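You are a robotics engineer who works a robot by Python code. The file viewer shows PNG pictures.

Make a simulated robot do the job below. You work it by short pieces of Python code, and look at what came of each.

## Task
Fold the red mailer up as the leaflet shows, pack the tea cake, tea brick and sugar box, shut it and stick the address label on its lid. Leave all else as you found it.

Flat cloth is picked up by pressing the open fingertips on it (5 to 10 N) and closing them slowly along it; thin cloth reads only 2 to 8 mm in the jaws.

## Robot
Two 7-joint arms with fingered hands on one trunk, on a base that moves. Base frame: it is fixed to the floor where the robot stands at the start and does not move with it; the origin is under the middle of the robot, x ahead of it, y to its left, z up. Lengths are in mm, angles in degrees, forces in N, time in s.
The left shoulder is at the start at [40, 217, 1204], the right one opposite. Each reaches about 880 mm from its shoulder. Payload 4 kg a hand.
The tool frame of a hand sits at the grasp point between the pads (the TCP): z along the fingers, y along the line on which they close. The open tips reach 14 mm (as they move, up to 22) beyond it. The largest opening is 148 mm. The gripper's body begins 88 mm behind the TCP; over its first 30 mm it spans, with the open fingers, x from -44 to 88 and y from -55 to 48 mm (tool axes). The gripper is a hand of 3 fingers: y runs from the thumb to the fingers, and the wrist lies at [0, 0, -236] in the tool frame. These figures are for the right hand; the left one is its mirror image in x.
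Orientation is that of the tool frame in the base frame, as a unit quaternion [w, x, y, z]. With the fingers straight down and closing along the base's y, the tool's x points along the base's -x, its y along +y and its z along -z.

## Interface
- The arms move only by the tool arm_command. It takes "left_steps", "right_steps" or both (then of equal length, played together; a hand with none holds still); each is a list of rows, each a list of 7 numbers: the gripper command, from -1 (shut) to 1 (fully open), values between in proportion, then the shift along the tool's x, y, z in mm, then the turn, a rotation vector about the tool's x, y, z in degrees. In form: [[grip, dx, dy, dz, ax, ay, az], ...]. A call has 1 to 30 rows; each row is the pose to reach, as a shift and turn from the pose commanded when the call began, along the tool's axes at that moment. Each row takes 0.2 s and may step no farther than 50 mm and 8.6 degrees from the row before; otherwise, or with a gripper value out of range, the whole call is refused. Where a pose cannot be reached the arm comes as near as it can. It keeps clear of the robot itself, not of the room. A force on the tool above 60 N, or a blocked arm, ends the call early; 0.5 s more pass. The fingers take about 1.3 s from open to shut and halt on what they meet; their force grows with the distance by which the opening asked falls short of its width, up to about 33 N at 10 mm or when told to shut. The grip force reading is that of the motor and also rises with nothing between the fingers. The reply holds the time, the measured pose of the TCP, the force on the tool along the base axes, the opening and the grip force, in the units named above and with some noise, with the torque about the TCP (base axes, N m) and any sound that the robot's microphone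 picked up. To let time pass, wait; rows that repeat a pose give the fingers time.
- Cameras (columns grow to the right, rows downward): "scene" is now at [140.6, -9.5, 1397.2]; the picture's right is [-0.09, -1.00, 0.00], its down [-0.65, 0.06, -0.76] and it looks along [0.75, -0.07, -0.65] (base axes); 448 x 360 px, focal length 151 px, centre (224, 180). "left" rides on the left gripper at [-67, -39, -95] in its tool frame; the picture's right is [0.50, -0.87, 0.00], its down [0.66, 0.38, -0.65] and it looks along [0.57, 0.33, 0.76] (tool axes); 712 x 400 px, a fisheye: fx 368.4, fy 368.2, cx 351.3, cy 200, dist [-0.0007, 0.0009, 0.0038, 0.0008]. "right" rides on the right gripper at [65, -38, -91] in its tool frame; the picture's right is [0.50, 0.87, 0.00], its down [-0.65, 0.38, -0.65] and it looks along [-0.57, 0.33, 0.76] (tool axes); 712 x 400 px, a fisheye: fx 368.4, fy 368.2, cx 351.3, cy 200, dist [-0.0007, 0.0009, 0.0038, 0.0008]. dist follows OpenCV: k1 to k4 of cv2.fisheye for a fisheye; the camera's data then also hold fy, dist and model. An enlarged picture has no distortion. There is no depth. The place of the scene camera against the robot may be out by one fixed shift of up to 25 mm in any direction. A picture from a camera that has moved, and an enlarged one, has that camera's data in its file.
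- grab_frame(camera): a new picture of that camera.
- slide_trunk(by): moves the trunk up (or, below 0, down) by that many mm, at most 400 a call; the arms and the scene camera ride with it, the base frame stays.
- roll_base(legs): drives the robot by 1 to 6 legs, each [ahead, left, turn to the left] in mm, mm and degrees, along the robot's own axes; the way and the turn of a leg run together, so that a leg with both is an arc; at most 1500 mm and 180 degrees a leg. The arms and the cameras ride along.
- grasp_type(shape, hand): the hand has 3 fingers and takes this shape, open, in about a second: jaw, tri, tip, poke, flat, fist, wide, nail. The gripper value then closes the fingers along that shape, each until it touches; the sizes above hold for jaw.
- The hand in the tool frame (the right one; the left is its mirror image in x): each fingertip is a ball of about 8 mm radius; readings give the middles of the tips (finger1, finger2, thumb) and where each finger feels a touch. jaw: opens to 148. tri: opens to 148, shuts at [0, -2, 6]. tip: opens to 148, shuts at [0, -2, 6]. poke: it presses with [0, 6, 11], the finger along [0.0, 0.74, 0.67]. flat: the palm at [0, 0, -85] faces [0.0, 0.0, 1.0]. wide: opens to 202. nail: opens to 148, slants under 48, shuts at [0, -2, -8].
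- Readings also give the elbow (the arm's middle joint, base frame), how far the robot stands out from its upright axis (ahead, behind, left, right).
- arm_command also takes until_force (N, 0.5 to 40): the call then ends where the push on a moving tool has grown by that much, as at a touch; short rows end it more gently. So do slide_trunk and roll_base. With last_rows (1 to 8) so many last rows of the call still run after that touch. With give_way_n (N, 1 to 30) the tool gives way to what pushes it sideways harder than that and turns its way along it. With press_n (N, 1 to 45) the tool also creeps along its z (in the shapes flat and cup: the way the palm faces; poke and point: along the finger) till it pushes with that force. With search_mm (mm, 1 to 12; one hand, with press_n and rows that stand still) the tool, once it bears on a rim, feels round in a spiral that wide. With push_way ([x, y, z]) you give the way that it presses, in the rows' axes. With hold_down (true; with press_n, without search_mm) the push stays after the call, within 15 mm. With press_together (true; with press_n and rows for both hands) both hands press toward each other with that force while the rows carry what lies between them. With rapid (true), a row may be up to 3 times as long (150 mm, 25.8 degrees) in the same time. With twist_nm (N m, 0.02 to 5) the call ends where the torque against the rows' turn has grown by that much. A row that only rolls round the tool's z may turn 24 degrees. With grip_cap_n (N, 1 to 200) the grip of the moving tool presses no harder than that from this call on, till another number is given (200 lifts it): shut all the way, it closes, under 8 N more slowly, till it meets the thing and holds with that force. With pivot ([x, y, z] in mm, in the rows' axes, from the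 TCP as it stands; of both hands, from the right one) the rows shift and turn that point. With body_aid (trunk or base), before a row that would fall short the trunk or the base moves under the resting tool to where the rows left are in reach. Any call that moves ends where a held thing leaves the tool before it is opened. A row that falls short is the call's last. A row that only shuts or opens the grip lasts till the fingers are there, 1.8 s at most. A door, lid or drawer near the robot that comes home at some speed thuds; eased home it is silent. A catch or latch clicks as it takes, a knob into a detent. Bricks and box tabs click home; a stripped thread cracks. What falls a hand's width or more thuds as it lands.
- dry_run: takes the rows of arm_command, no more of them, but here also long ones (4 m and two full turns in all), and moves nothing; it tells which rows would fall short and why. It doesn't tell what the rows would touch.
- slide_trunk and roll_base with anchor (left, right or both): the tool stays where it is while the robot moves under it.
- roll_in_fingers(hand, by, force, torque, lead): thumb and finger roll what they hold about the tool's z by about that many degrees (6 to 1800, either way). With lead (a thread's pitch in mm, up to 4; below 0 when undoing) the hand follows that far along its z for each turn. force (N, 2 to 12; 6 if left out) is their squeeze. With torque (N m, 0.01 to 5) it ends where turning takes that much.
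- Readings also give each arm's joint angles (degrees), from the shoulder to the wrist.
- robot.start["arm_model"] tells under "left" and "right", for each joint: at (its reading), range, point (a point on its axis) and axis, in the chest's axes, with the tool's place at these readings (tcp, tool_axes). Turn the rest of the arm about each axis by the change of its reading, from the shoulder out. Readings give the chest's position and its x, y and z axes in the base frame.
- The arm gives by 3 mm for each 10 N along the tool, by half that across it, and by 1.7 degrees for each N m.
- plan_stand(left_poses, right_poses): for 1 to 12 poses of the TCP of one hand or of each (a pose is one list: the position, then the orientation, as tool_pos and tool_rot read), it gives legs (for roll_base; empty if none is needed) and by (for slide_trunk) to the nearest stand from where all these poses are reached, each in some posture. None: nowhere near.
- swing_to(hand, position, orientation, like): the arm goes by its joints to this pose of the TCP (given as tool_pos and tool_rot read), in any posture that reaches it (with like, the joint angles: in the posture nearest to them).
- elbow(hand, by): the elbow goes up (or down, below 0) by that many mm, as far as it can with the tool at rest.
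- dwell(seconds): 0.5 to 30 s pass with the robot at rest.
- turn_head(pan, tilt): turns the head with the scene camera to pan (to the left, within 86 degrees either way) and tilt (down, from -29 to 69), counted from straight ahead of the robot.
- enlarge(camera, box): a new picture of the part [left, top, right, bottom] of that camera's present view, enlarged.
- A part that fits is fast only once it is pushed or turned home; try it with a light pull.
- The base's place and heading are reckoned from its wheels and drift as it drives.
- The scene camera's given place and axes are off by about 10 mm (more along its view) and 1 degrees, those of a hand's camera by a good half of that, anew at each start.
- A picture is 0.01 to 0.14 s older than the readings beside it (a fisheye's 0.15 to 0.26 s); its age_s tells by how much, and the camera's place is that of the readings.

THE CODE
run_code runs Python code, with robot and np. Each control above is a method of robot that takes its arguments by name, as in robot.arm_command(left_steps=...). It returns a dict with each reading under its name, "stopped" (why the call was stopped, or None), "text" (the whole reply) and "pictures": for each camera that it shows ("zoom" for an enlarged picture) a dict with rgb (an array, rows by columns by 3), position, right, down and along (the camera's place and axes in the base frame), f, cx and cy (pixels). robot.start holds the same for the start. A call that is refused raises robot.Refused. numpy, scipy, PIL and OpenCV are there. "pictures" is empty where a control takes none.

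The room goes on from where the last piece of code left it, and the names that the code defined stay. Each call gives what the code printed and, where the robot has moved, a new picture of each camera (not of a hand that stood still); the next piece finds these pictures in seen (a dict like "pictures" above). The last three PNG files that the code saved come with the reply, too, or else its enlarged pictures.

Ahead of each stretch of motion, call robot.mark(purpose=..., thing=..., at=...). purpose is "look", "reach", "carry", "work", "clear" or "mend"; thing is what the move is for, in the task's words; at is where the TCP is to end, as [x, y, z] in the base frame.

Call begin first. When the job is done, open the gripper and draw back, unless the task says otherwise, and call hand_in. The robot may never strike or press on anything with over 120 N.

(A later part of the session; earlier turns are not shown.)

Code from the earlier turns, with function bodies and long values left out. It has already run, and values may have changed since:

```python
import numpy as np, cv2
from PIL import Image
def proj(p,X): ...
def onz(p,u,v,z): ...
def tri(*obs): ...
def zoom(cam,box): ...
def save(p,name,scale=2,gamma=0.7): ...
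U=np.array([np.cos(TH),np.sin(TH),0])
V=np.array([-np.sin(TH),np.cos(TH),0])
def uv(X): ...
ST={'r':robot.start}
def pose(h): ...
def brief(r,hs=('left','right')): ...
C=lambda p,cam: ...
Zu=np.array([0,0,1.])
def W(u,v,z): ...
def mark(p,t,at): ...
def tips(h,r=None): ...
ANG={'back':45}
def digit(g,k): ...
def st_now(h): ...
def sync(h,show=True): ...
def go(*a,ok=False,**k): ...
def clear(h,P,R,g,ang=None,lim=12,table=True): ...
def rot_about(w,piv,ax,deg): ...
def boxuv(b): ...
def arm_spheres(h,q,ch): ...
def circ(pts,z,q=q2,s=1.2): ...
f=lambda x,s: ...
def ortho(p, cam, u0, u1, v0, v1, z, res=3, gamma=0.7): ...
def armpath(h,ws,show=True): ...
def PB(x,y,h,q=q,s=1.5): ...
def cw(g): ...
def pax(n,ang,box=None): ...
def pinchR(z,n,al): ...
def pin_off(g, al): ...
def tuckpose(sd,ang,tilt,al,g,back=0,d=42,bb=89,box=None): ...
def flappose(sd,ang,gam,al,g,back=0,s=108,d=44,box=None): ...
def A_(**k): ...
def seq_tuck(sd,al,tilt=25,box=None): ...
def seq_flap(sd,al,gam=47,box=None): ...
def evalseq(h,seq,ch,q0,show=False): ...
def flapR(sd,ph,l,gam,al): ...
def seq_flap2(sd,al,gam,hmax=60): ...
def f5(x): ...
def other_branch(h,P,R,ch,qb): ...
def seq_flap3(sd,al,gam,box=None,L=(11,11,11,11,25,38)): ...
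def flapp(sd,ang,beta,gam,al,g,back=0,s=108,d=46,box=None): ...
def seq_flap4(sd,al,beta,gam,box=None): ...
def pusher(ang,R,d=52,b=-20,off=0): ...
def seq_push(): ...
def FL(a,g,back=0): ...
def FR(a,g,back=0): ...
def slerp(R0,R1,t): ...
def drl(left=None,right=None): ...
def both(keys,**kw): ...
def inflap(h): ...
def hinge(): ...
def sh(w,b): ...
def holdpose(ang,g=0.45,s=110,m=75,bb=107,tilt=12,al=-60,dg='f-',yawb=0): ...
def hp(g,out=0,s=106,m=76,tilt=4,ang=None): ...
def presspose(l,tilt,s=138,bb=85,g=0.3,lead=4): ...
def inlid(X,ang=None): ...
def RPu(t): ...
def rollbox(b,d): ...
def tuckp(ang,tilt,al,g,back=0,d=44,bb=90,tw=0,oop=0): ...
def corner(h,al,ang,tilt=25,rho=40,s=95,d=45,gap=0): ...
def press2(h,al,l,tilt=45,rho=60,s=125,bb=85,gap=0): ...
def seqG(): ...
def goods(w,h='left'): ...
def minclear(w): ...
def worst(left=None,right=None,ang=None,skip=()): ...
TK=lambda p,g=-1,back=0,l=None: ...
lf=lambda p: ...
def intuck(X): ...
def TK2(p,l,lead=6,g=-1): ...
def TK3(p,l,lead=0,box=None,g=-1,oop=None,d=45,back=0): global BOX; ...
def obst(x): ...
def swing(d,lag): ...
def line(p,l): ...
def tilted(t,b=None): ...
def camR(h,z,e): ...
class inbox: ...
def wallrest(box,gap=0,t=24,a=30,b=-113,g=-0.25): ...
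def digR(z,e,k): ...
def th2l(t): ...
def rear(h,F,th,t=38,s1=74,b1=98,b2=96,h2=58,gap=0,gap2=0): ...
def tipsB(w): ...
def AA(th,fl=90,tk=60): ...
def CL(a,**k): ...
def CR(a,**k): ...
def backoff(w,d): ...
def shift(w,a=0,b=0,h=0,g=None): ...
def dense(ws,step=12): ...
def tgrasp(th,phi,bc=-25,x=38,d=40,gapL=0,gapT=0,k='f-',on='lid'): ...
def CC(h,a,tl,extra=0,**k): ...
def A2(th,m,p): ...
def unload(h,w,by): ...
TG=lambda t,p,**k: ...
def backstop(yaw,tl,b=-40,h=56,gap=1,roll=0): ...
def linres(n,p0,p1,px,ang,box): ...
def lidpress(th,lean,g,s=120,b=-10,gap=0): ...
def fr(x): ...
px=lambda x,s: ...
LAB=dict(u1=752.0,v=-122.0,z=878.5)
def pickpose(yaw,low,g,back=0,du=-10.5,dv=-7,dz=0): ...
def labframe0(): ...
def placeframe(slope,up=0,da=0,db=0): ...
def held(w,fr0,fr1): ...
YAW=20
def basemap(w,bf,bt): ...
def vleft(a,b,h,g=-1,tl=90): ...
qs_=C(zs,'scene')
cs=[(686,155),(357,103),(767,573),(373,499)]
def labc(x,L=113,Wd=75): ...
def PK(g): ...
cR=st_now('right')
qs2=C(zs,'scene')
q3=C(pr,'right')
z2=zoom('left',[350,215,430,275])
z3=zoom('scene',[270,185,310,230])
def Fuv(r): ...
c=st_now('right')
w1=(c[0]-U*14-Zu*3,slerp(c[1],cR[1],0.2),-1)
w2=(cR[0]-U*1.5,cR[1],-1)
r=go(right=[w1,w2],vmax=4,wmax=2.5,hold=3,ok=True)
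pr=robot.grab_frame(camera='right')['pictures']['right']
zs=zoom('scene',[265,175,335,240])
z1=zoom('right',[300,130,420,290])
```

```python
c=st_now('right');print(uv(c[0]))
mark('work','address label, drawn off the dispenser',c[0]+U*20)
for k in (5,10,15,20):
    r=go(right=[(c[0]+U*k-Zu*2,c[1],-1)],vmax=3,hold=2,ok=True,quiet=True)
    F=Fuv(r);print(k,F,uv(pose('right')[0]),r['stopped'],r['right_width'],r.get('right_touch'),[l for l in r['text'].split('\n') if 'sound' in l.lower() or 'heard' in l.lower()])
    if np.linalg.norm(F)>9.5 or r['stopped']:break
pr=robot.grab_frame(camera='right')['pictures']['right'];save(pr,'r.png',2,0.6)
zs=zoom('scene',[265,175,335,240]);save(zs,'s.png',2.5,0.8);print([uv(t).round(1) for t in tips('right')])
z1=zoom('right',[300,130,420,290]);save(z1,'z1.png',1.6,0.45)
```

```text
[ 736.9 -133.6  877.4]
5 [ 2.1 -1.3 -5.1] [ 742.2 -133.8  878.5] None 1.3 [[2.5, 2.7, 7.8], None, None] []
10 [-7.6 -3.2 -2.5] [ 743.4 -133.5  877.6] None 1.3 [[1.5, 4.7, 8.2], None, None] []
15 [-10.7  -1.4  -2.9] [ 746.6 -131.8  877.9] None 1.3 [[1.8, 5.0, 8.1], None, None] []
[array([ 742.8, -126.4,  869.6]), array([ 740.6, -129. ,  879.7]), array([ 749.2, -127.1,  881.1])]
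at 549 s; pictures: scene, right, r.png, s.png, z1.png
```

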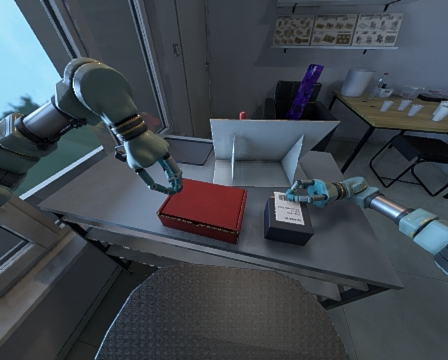

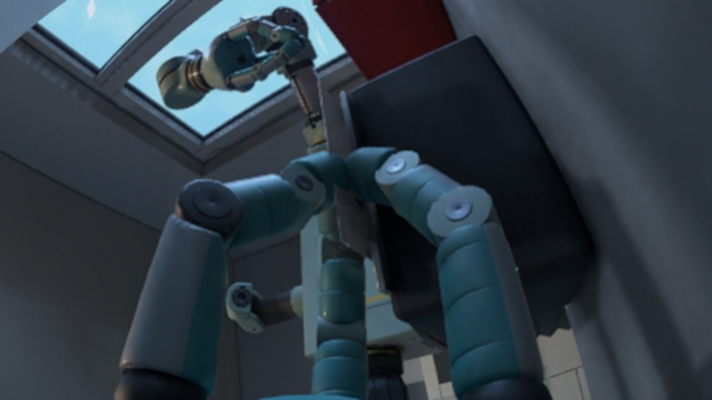

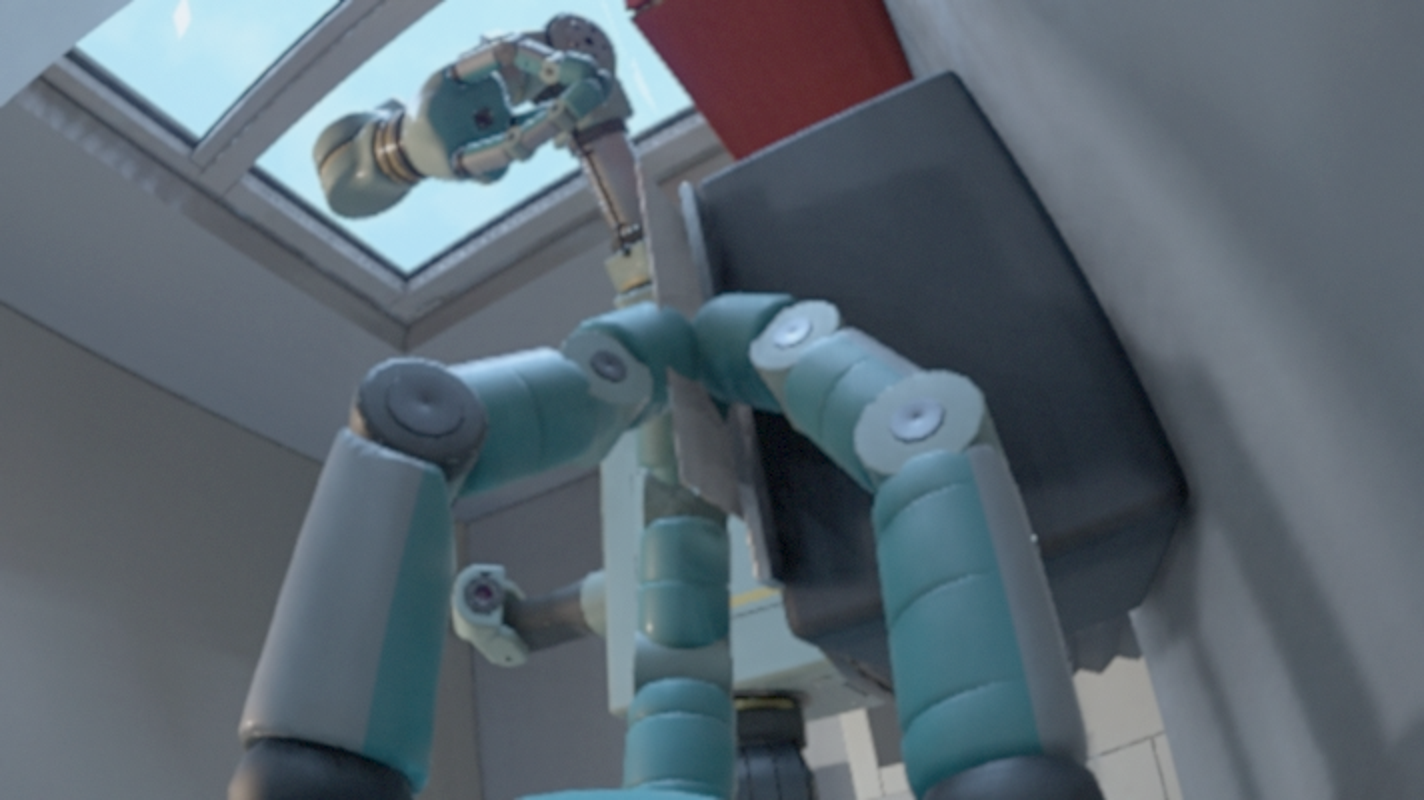

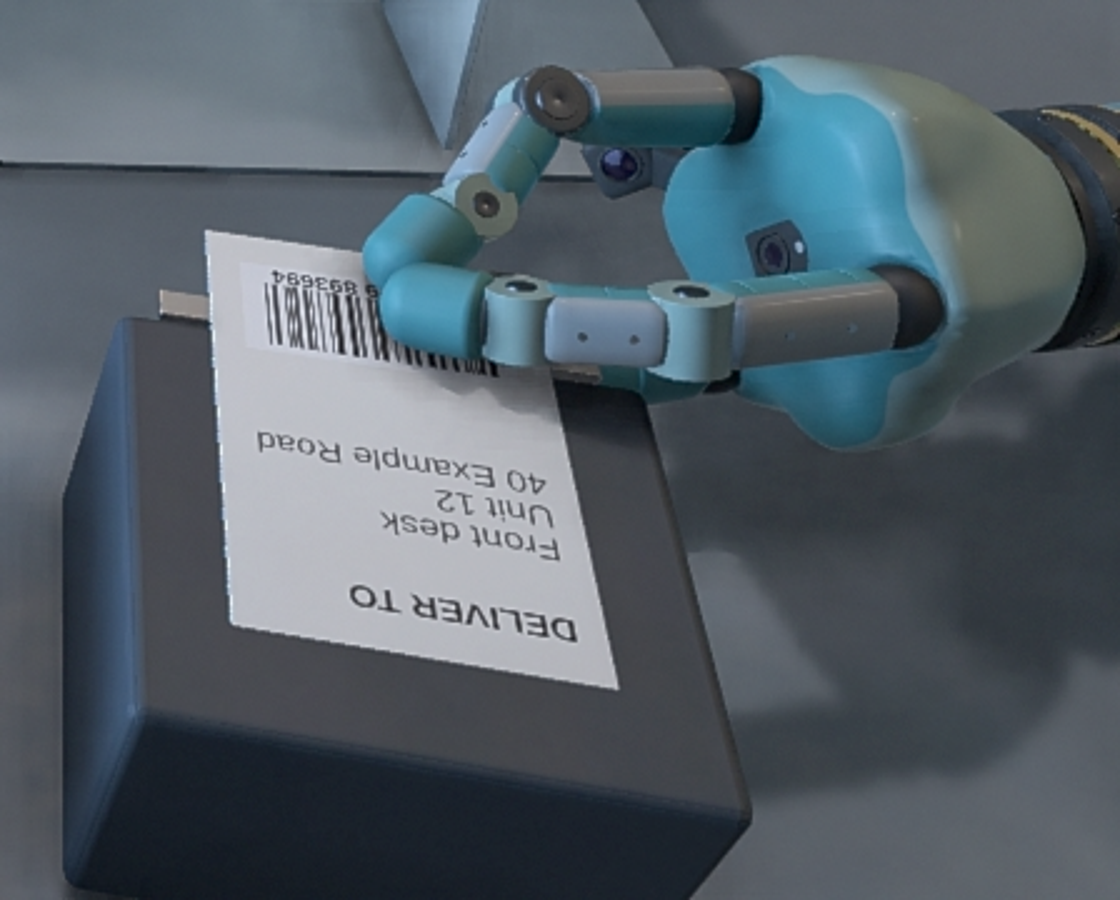

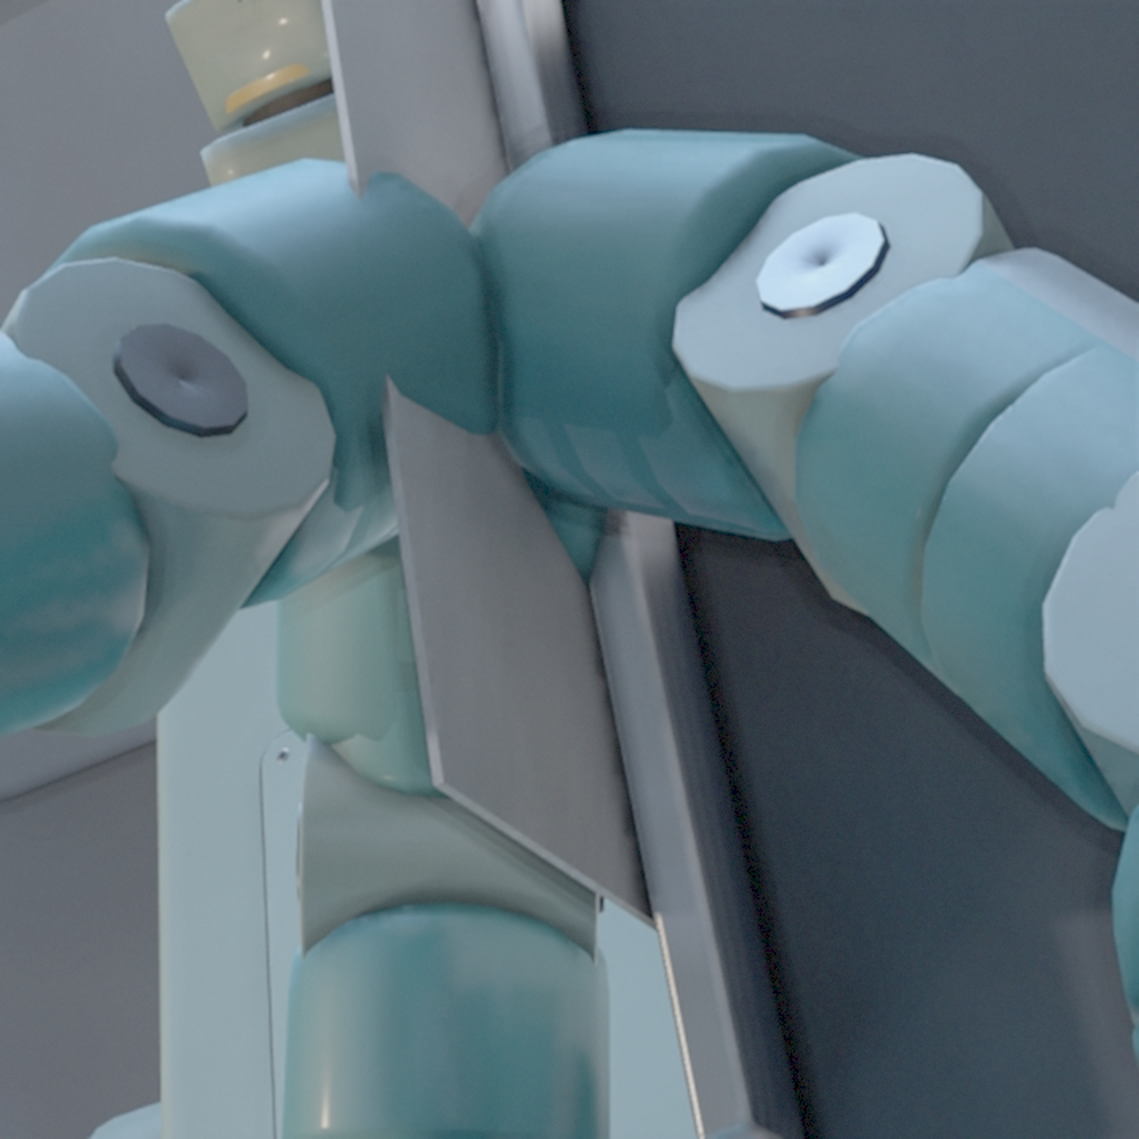

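```python
c=st_now('right');Pm,_=pose('right');w1=(Pm-U*1.5-Zu*0.5,c[1],-1)
mark('mend','address label, to grip it anew',w1[0]+Zu*4)
r=go(right=[w1],vmax=4,hold=1,ok=True,quiet=True);print(Fuv(r),r['stopped'])
r=go(right=[(w1[0]+Zu*3.5,c[1],-0.62)],vmax=2,hold=3,ok=True);print(Fuv(r))
pr=robot.grab_frame(camera='right')['pictures']['right'];save(pr,'r.png',2,0.6)
zs=zoom('scene',[265,175,335,240]);save(zs,'s.png',2.5,0.8);print([uv(t).round(1) for t in tips('right')])
z1=zoom('right',[300,70,430,310]);save(z1,'z1.png',1.6,0.45)
```

```text
[ 1.2 -2.1 -6.8] None
right pos [ 693.2 -300.   881.7] uv [ 744.1 -129.9  881.7] F [-0.3  0.2 -0.1] w 28.3 gf 0.1 elb [ 569. -445.  953.] q [ 58.  50. -71.  70. -46. 102. -76.]
t 551.6 stopped None ['left_mean force: [0.13, -0.21, 0.12]', 'right_mean force: [0.7, -0.65, -0.17]', "right joints allow a turn about the tool's z of: [280.0, -100.0]", 'stops so far: 1, the hardest at 86 N']
[ 0.8 -0.5 -0.2]
[array([ 742.2, -124.4,  859.5]), array([ 724.3, -130.4,  892.7]), array([ 760.1, -118. ,  892.4])]
at 552 s; pictures: scene, right, r.png, s.png, z1.png
```

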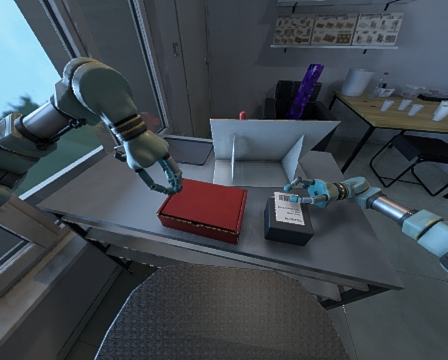

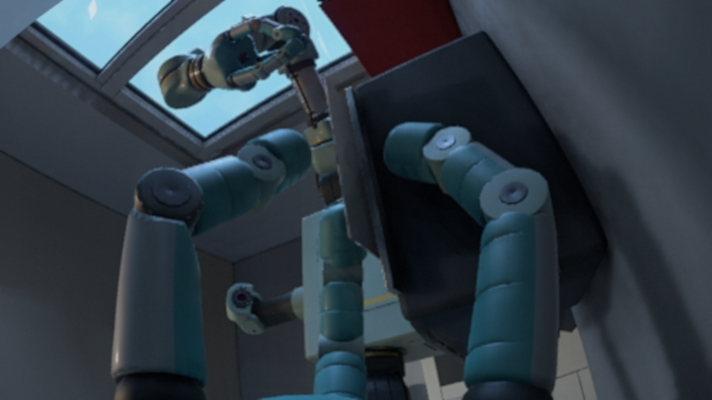

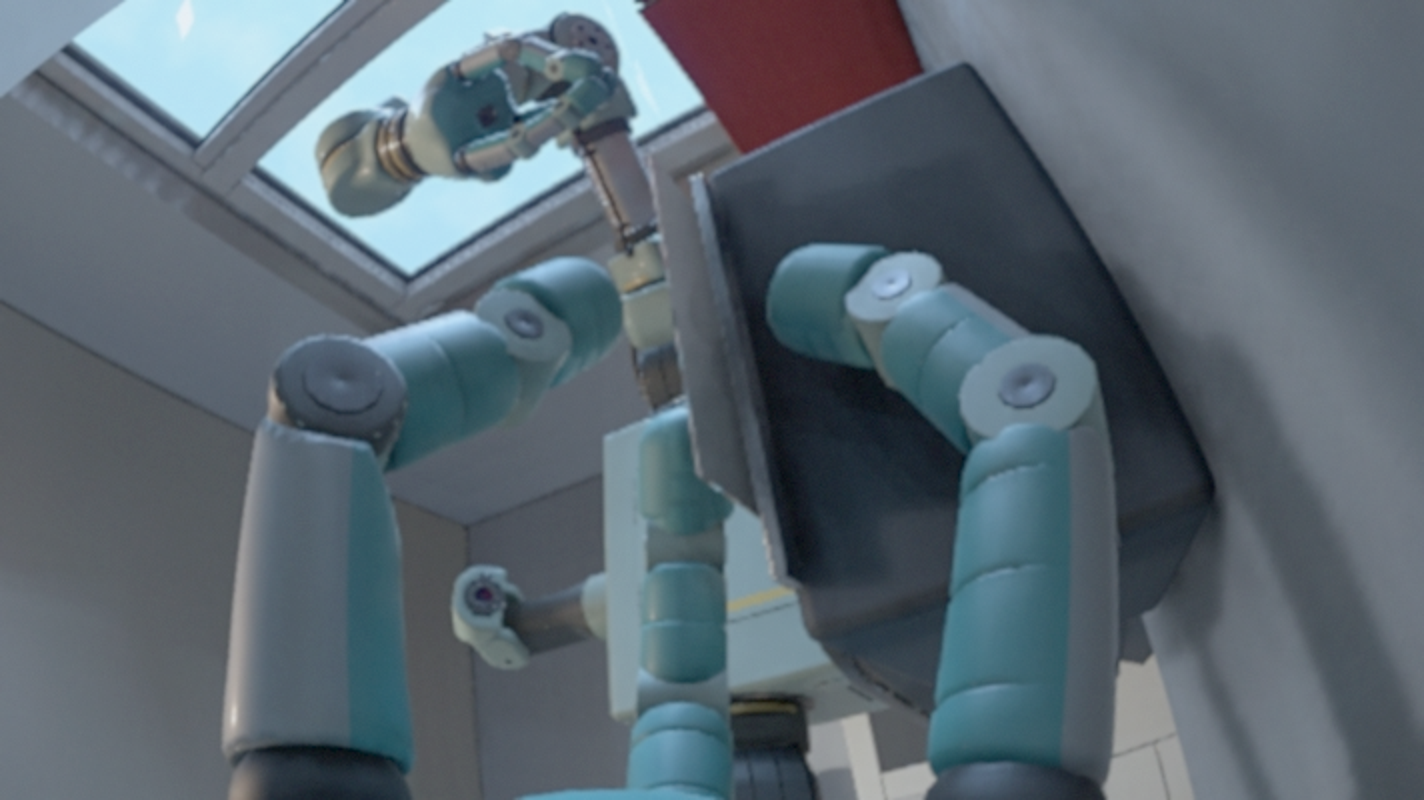

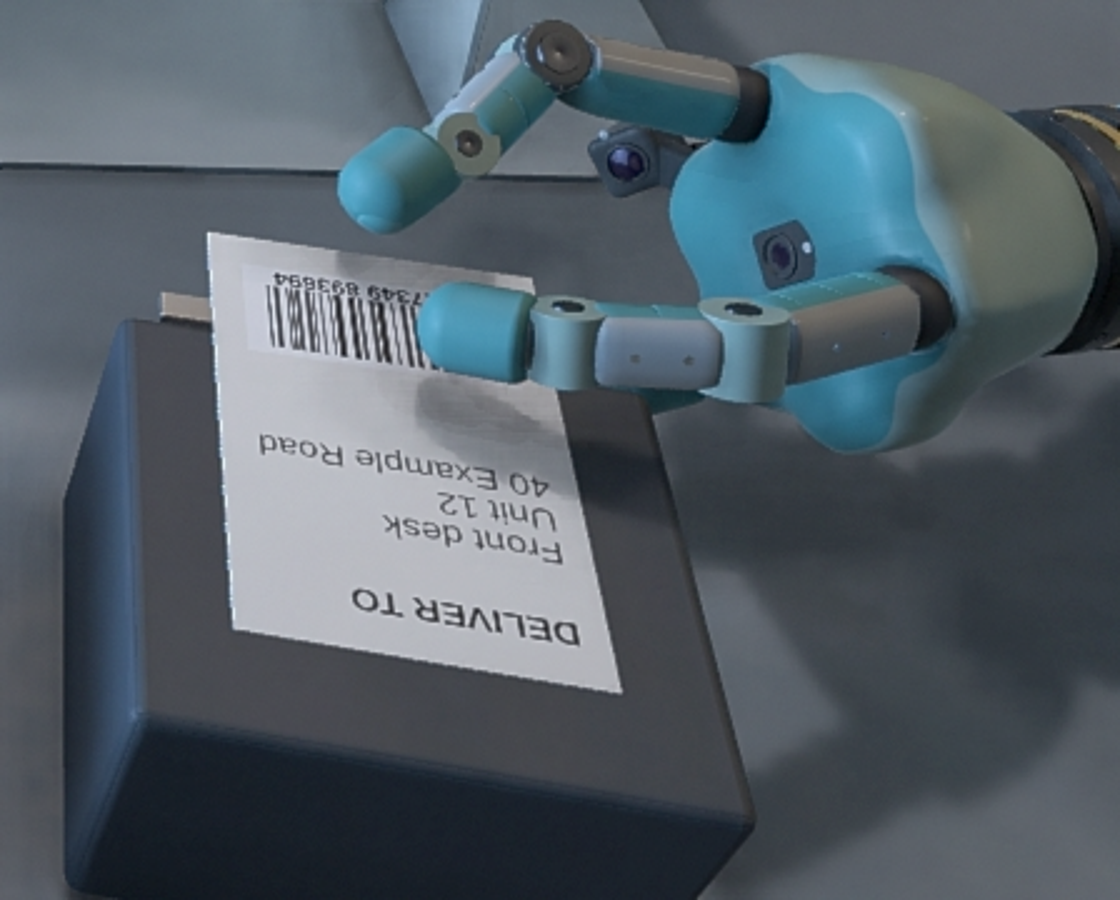

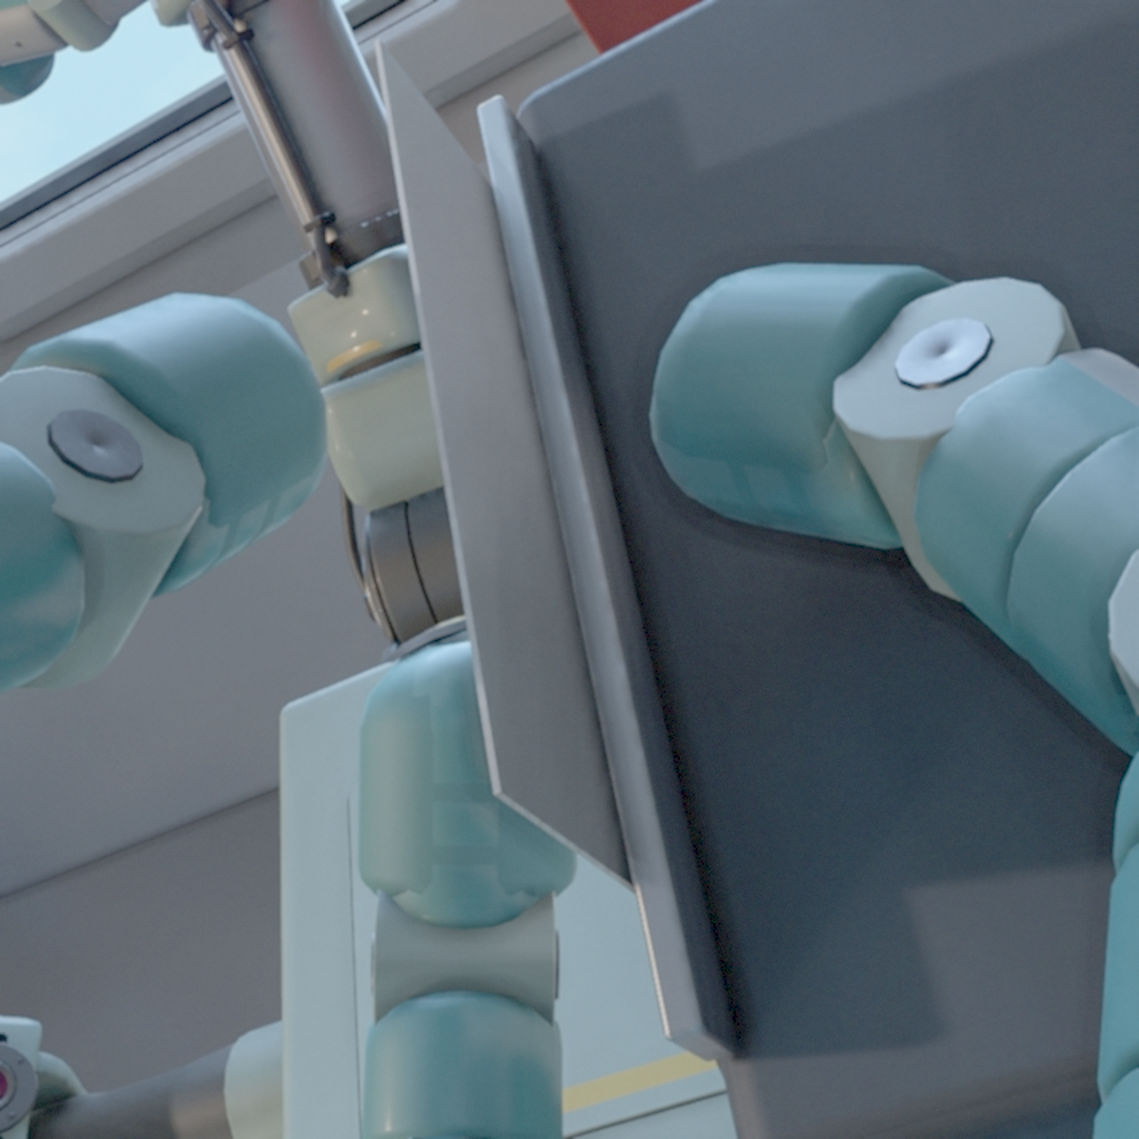

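```python
q4=C(z1,'right');qs4=C(zs,'scene')
for z_ in (872,873.5,875):
    print(z_,[uv(onz(q4,*px(a,1.6),z_))[:2].round(1) for a in ((497,793),(381,42),(668,1035),(483,103))])
for a,b in (((497,793),(533,278)),((381,42),(208,233)),((483,103),(161,293))):
    X,e=tri((q4,*px(a,1.6)),(qs4,*px(b,2.5)));print(uv(X).round(1),e)
print([uv(onz(qs4,*px(a,2.5),877))[:2].round(1) for a in ((533,278),(208,233),(622,693),(233,629),(161,293))])
print([uv(onz(qs4,*px(a,2.5),873))[:2].round(1) for a in ((122,321),(140,716),(752,820),(648,397))])
```

```text
872 [array([ 760.6, -160.6]), array([758.5, -89.5]), array([ 739. , -171.6]), array([736.2, -76.1])]
873.5 [array([ 757.2, -158.9]), array([755.1, -85. ]), array([ 734.8, -170.3]), array([731.9, -71.1])]
875 [array([ 753.9, -157.2]), array([751.7, -80.5]), array([ 730.6, -169. ]), array([727.6, -66.1])]
[ 767.  -160.1  870.2] [3.4, 3.4]
[754.1 -78.7 877.6] [3.9, 3.9]
[733.6 -68.2 876. ] [3.8, 3.8]
[array([ 762.1, -154.2]), array([759.8, -78.2]), array([ 649.2, -157.3]), array([647., -81.]), array([737.4, -66.8])]
[array([730.1, -58.6]), array([625. , -63.1]), array([ 628.5, -179.4]), array([ 733.7, -177.2])]
at 552 s; pictures: none, as the robot has not moved
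```

```python
LAB.update(u1=754.5,v=-119.5,z=874.3)
def PK2(g):
    w=pickpose(YAW+2,'f+',g,0,du=-10.8,dv=-6,dz=3);X=w[0]+w[1][:,2]*6;w=rot_about(w,X,V,4);return (w[0]-U*0.7,w[1],w[2])
w=PK2(-1);print([uv(w[0]+w[1]@digit(-1,k)).round(1) for k in ('th','f+','f-')])
mark('reach','address label',w[0])
r=go(right=[PK2(-0.74),w],vmax=3,wmax=2.5,hold=4,ok=True,grip_cap_n=20);print(Fuv(r))
pr=robot.grab_frame(camera='right')['pictures']['right'];save(pr,'r.png',2,0.6)
zs=zoom('scene',[265,175,335,240]);save(zs,'s.png',2.5,0.8);print([uv(t).round(1) for t in tips('right')])
z1=zoom('right',[300,70,430,310]);save(z1,'z1.png',1.6,0.45)
```

```text
[array([ 747.2, -123.9,  881.5]), array([ 742.7, -125.5,  874.3]), array([ 739.2, -127.1,  882.1])]
right pos [ 693.6 -301.6  880.6] uv [ 744.8 -131.3  880.6] F [ 2.3 -0.4 -0.7] w 0.6 gf 16.8 elb [ 576. -436.  956.] q [ 58.  48. -73.  67. -47. 106. -75.]
t 554.3 stopped None ['left_mean force: [0.0, -0.11, -0.04]', 'right_mean force: [0.92, 0.11, 0.05]', 'right_touch: [[5.0, 7.0, 9.0], -, -]', "right joints allow a turn about the tool's z of: [280.0, -100.0]", 'stops so far: 1, the hardest at 86 N']
[0.9 0.3 0. ]
[array([ 743.8, -128.2,  869.3]), array([ 737.7, -128.1,  882.1]), array([ 745.9, -125.5,  882.3])]
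at 554 s; pictures: scene, right, r.png, s.png, z1.png
```

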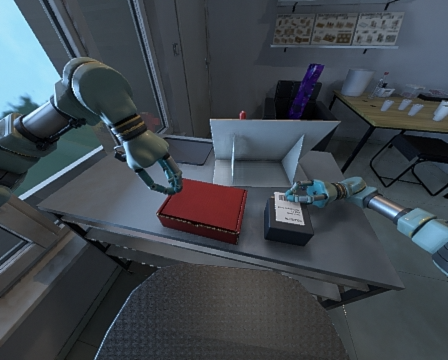

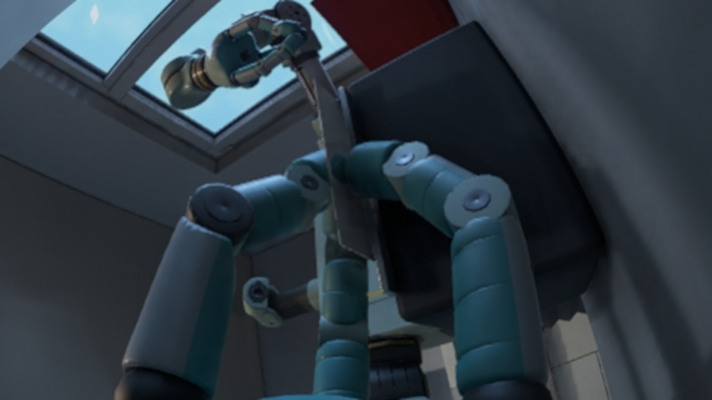

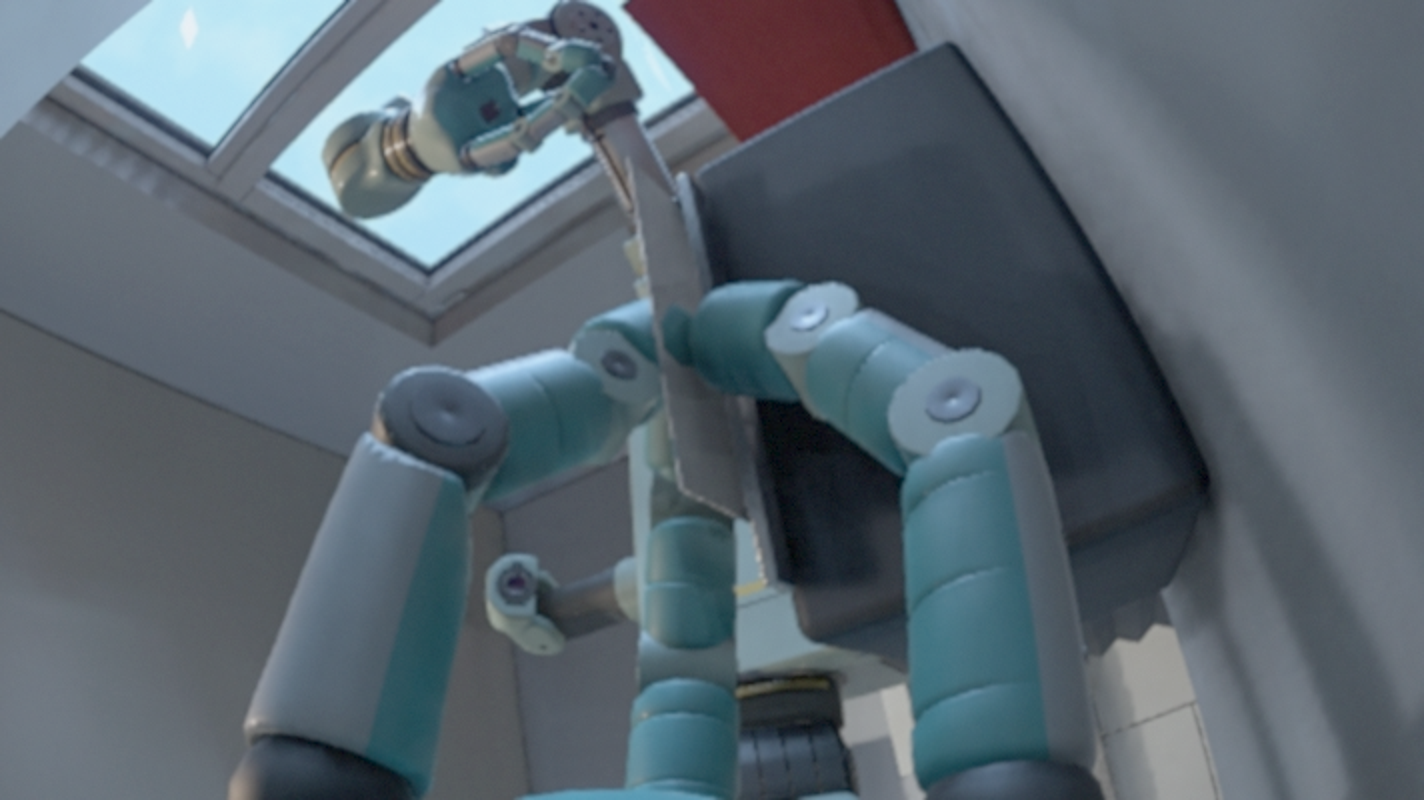

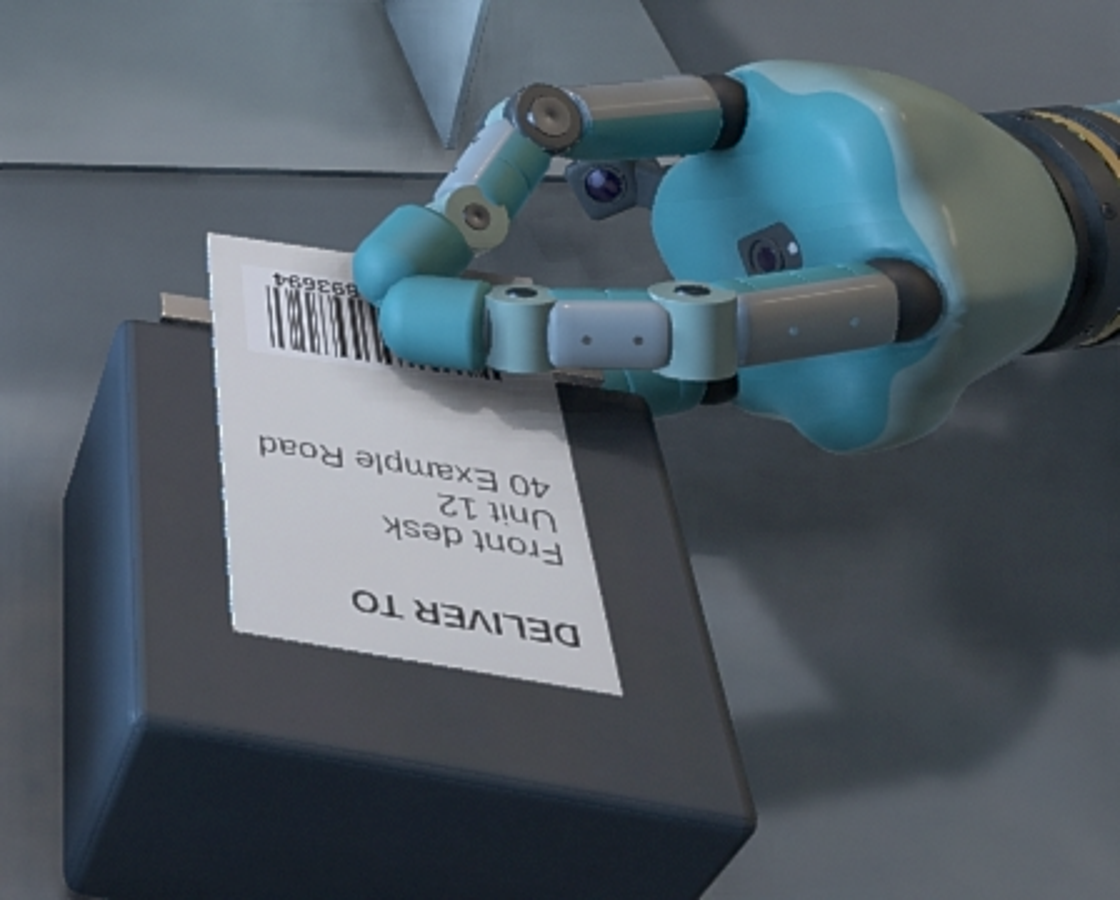

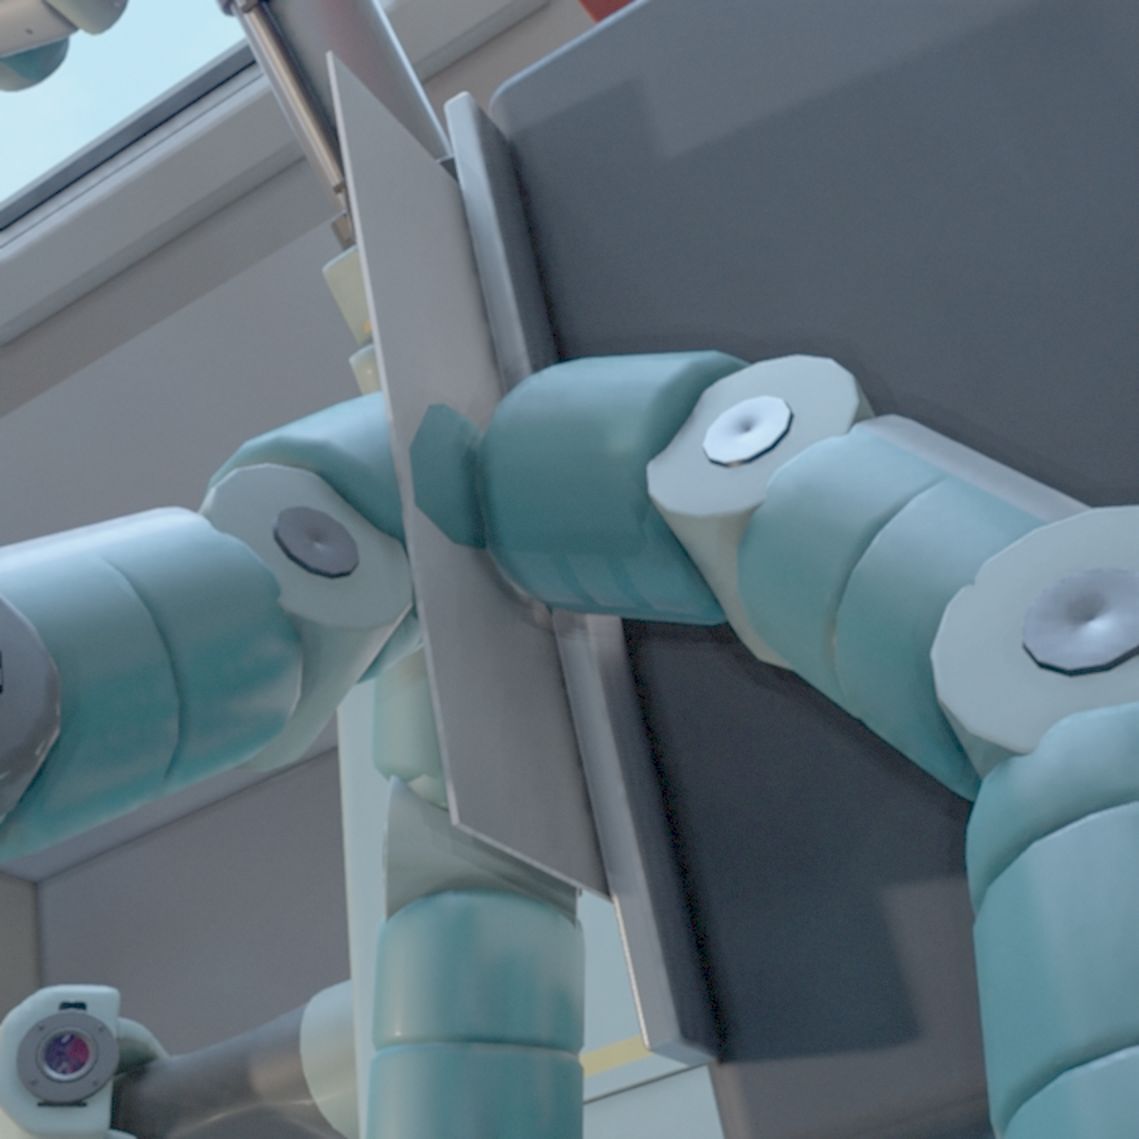

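```python
zs2=zoom('scene',[278,183,312,210]);zl=zoom('left',[400,235,480,295])
def dots(p,cam,name,pts,sc,rad=8,gamma=0.7):
    q=C(p,cam);im=cv2.resize((255*(p['rgb']/255.)**gamma).astype(np.uint8),None,fx=sc,fy=sc,interpolation=cv2.INTER_CUBIC)
    for i,X in enumerate(pts):
        c_=(proj(q,X)+.5)*sc;d=np.linalg.norm(X-q['position']);cv2.circle(im,tuple(int(v) for v in c_),int(q['f']*rad/d*sc) if i<3 else 4,(0,255,0) if i<3 else (255,255,0),1)
    Image.fromarray(im).save(name)
Pm,Rm=pose('right');tp=Pm+Rm@np.array([5,7,9.])
pts=tips('right')+[tp]+labc([754.5,-119.5,874.3,1.8])+[W(731.5,-69,874),W(734,-169,874)]
dots(zs2,'scene','s.png',pts,3);dots(z1,'right','z1.png',pts,1.6,gamma=0.45);save(zl,'l.png',1.5,0.6);print(ST['r']['right_fingertips'])
```

```text
[[10.3, 4.9, 3.0], [-3.6, 4.2, 5.7], [0.0, -3.5, 5.1]]
at 554 s; pictures: s.png, z1.png, l.png
```

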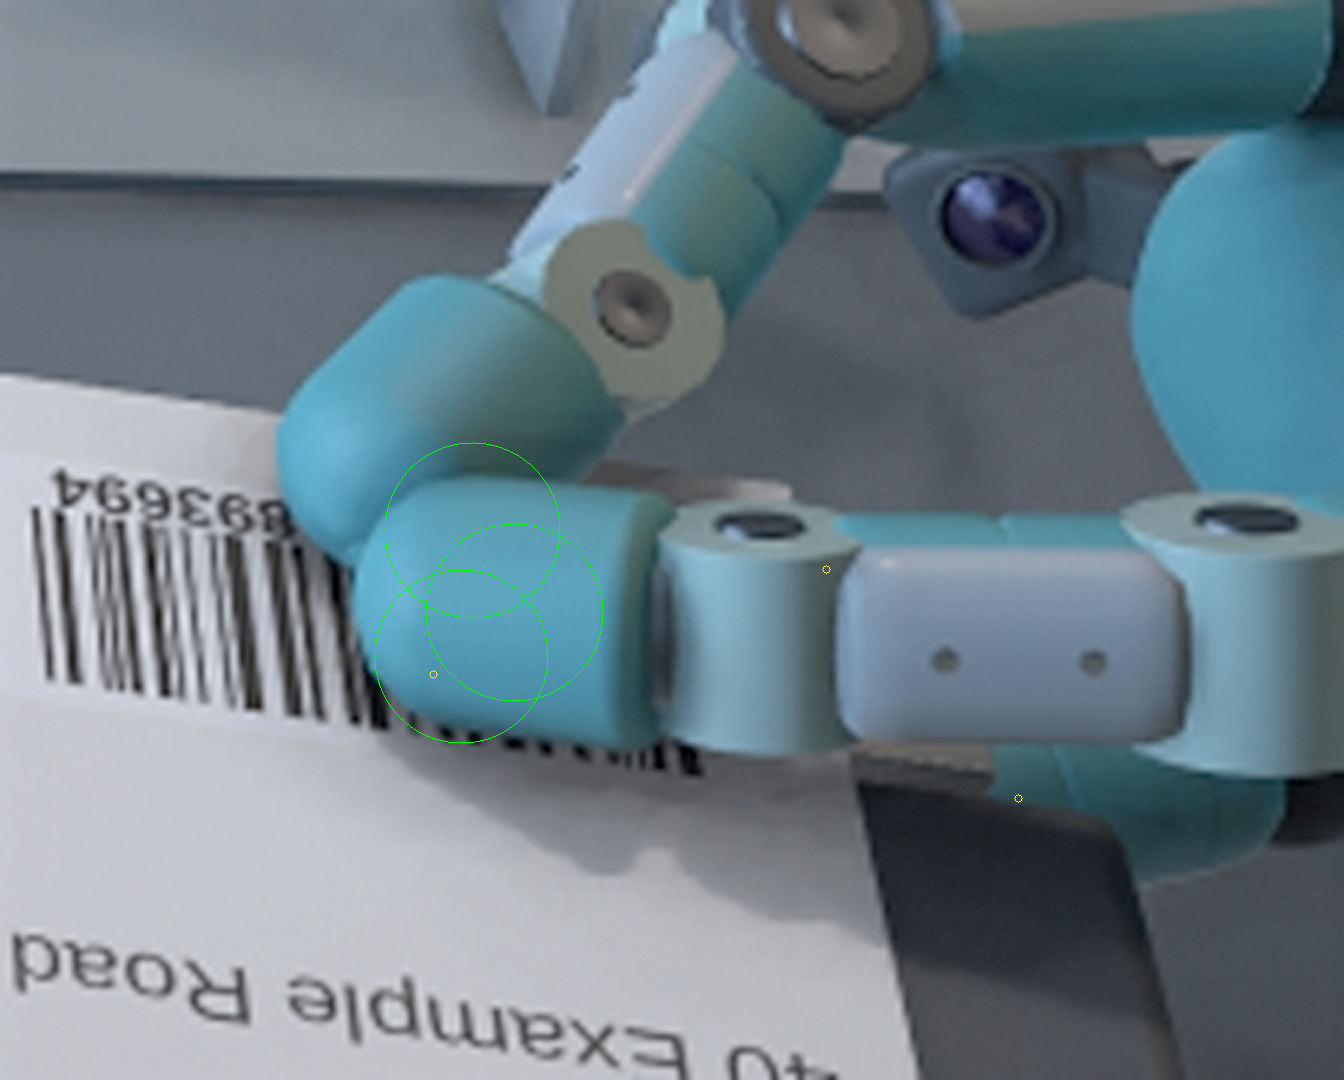

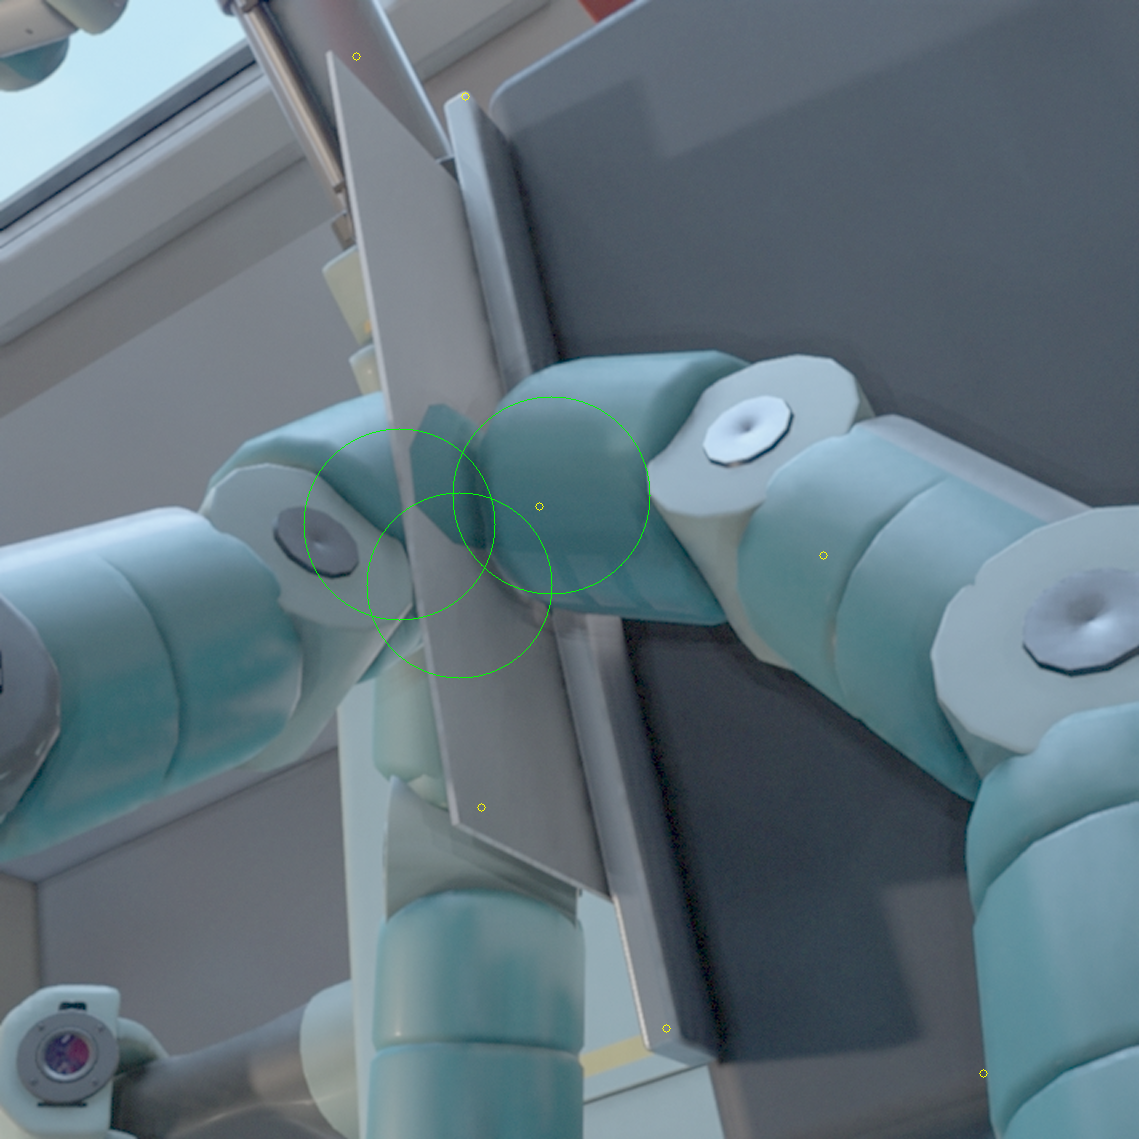

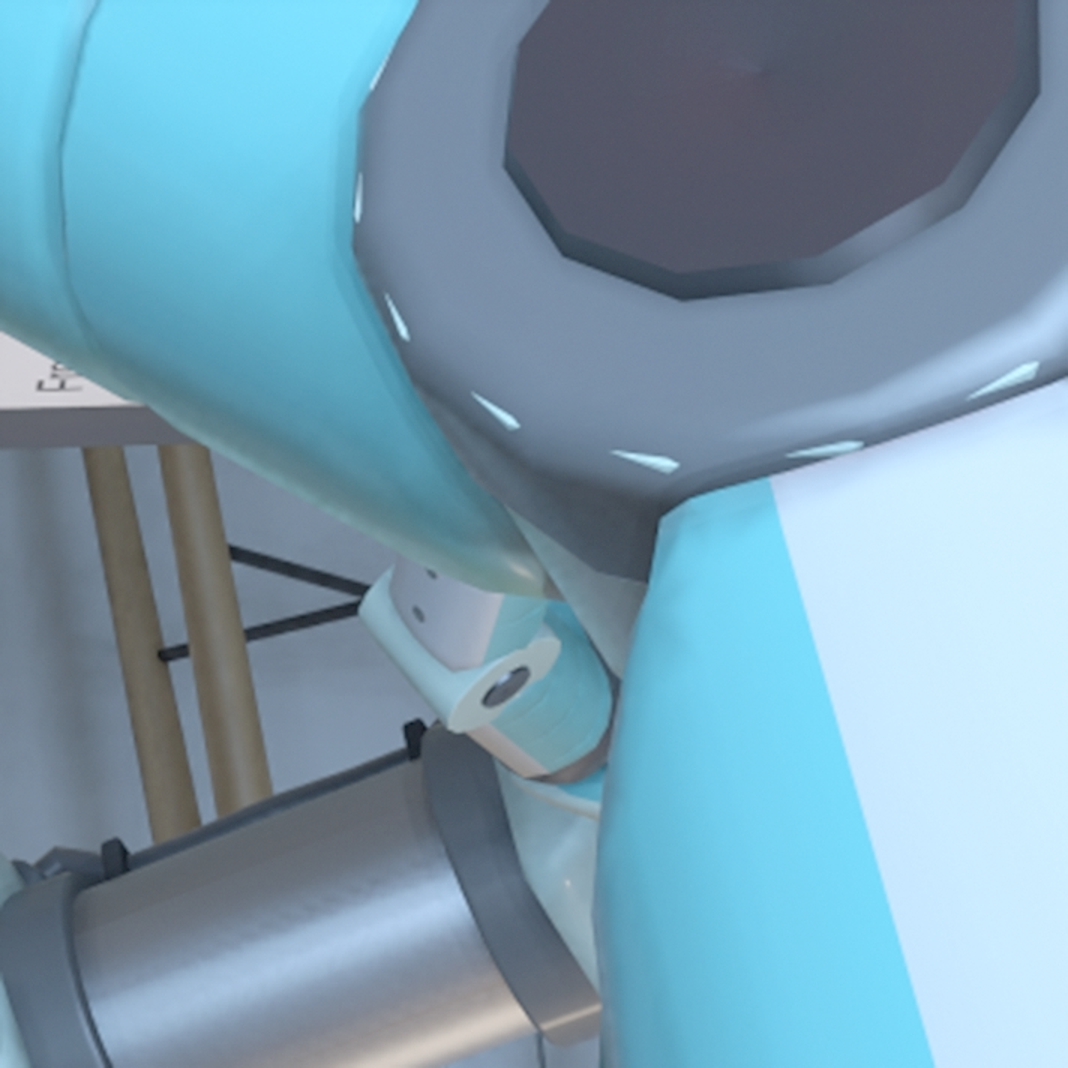

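```python
c=st_now('right');Pm,_=pose('right');print(uv(c[0]),uv(Pm))
wa=(c[0]+Zu*1.5,c[1],-0.74);wb=(c[0]+U*6.5+Zu*2,c[1],-0.74);wc=(c[0]+U*6.5+Zu*1,c[1],-1)
mark('mend','address label, gripped clear of the peel bar',wc[0])
r=go(right=[wa],vmax=3,hold=1,ok=True,quiet=True);print(r['stopped'],r['right_width'])
r=go(right=[wb,wc],vmax=3.5,hold=4,ok=True);print(Fuv(r))
pr=robot.grab_frame(camera='right')['pictures']['right']
zs=zoom('scene',[265,175,335,240]);save(zs,'s.png',2.5,0.8);print([uv(t).round(1) for t in tips('right')])
z1=zoom('right',[300,70,430,310]);save(z1,'z1.png',1.6,0.45)
```

```text
[ 745.2 -131.1  879.1] [ 744.8 -131.3  880.6]
None 19.8
right pos [ 699.6 -300.3  882. ] uv [ 750.4 -128.7  882. ] F [-0.4  2.4  0.4] w 0.0 gf 16.2 elb [ 577. -429.  951.] q [ 59.  47. -73.  64. -48. 108. -76.]
t 558.1 stopped None ['left_mean force: [-0.18, 0.13, 0.09]', 'right_mean force: [0.34, 0.37, -0.05]', 'right_touch: [[3.2, 2.6, 5.7], -, -]', "right joints allow a turn about the tool's z of: [280.0, -100.0]", 'stops so far: 1, the hardest at 86 N']
[ 0.2  0.4 -0. ]
[array([ 747.4, -123.9,  873.6]), array([ 742.7, -125.5,  884. ]), array([ 753.6, -122.1,  884.2])]
at 558 s; pictures: scene, right, s.png, z1.png
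```

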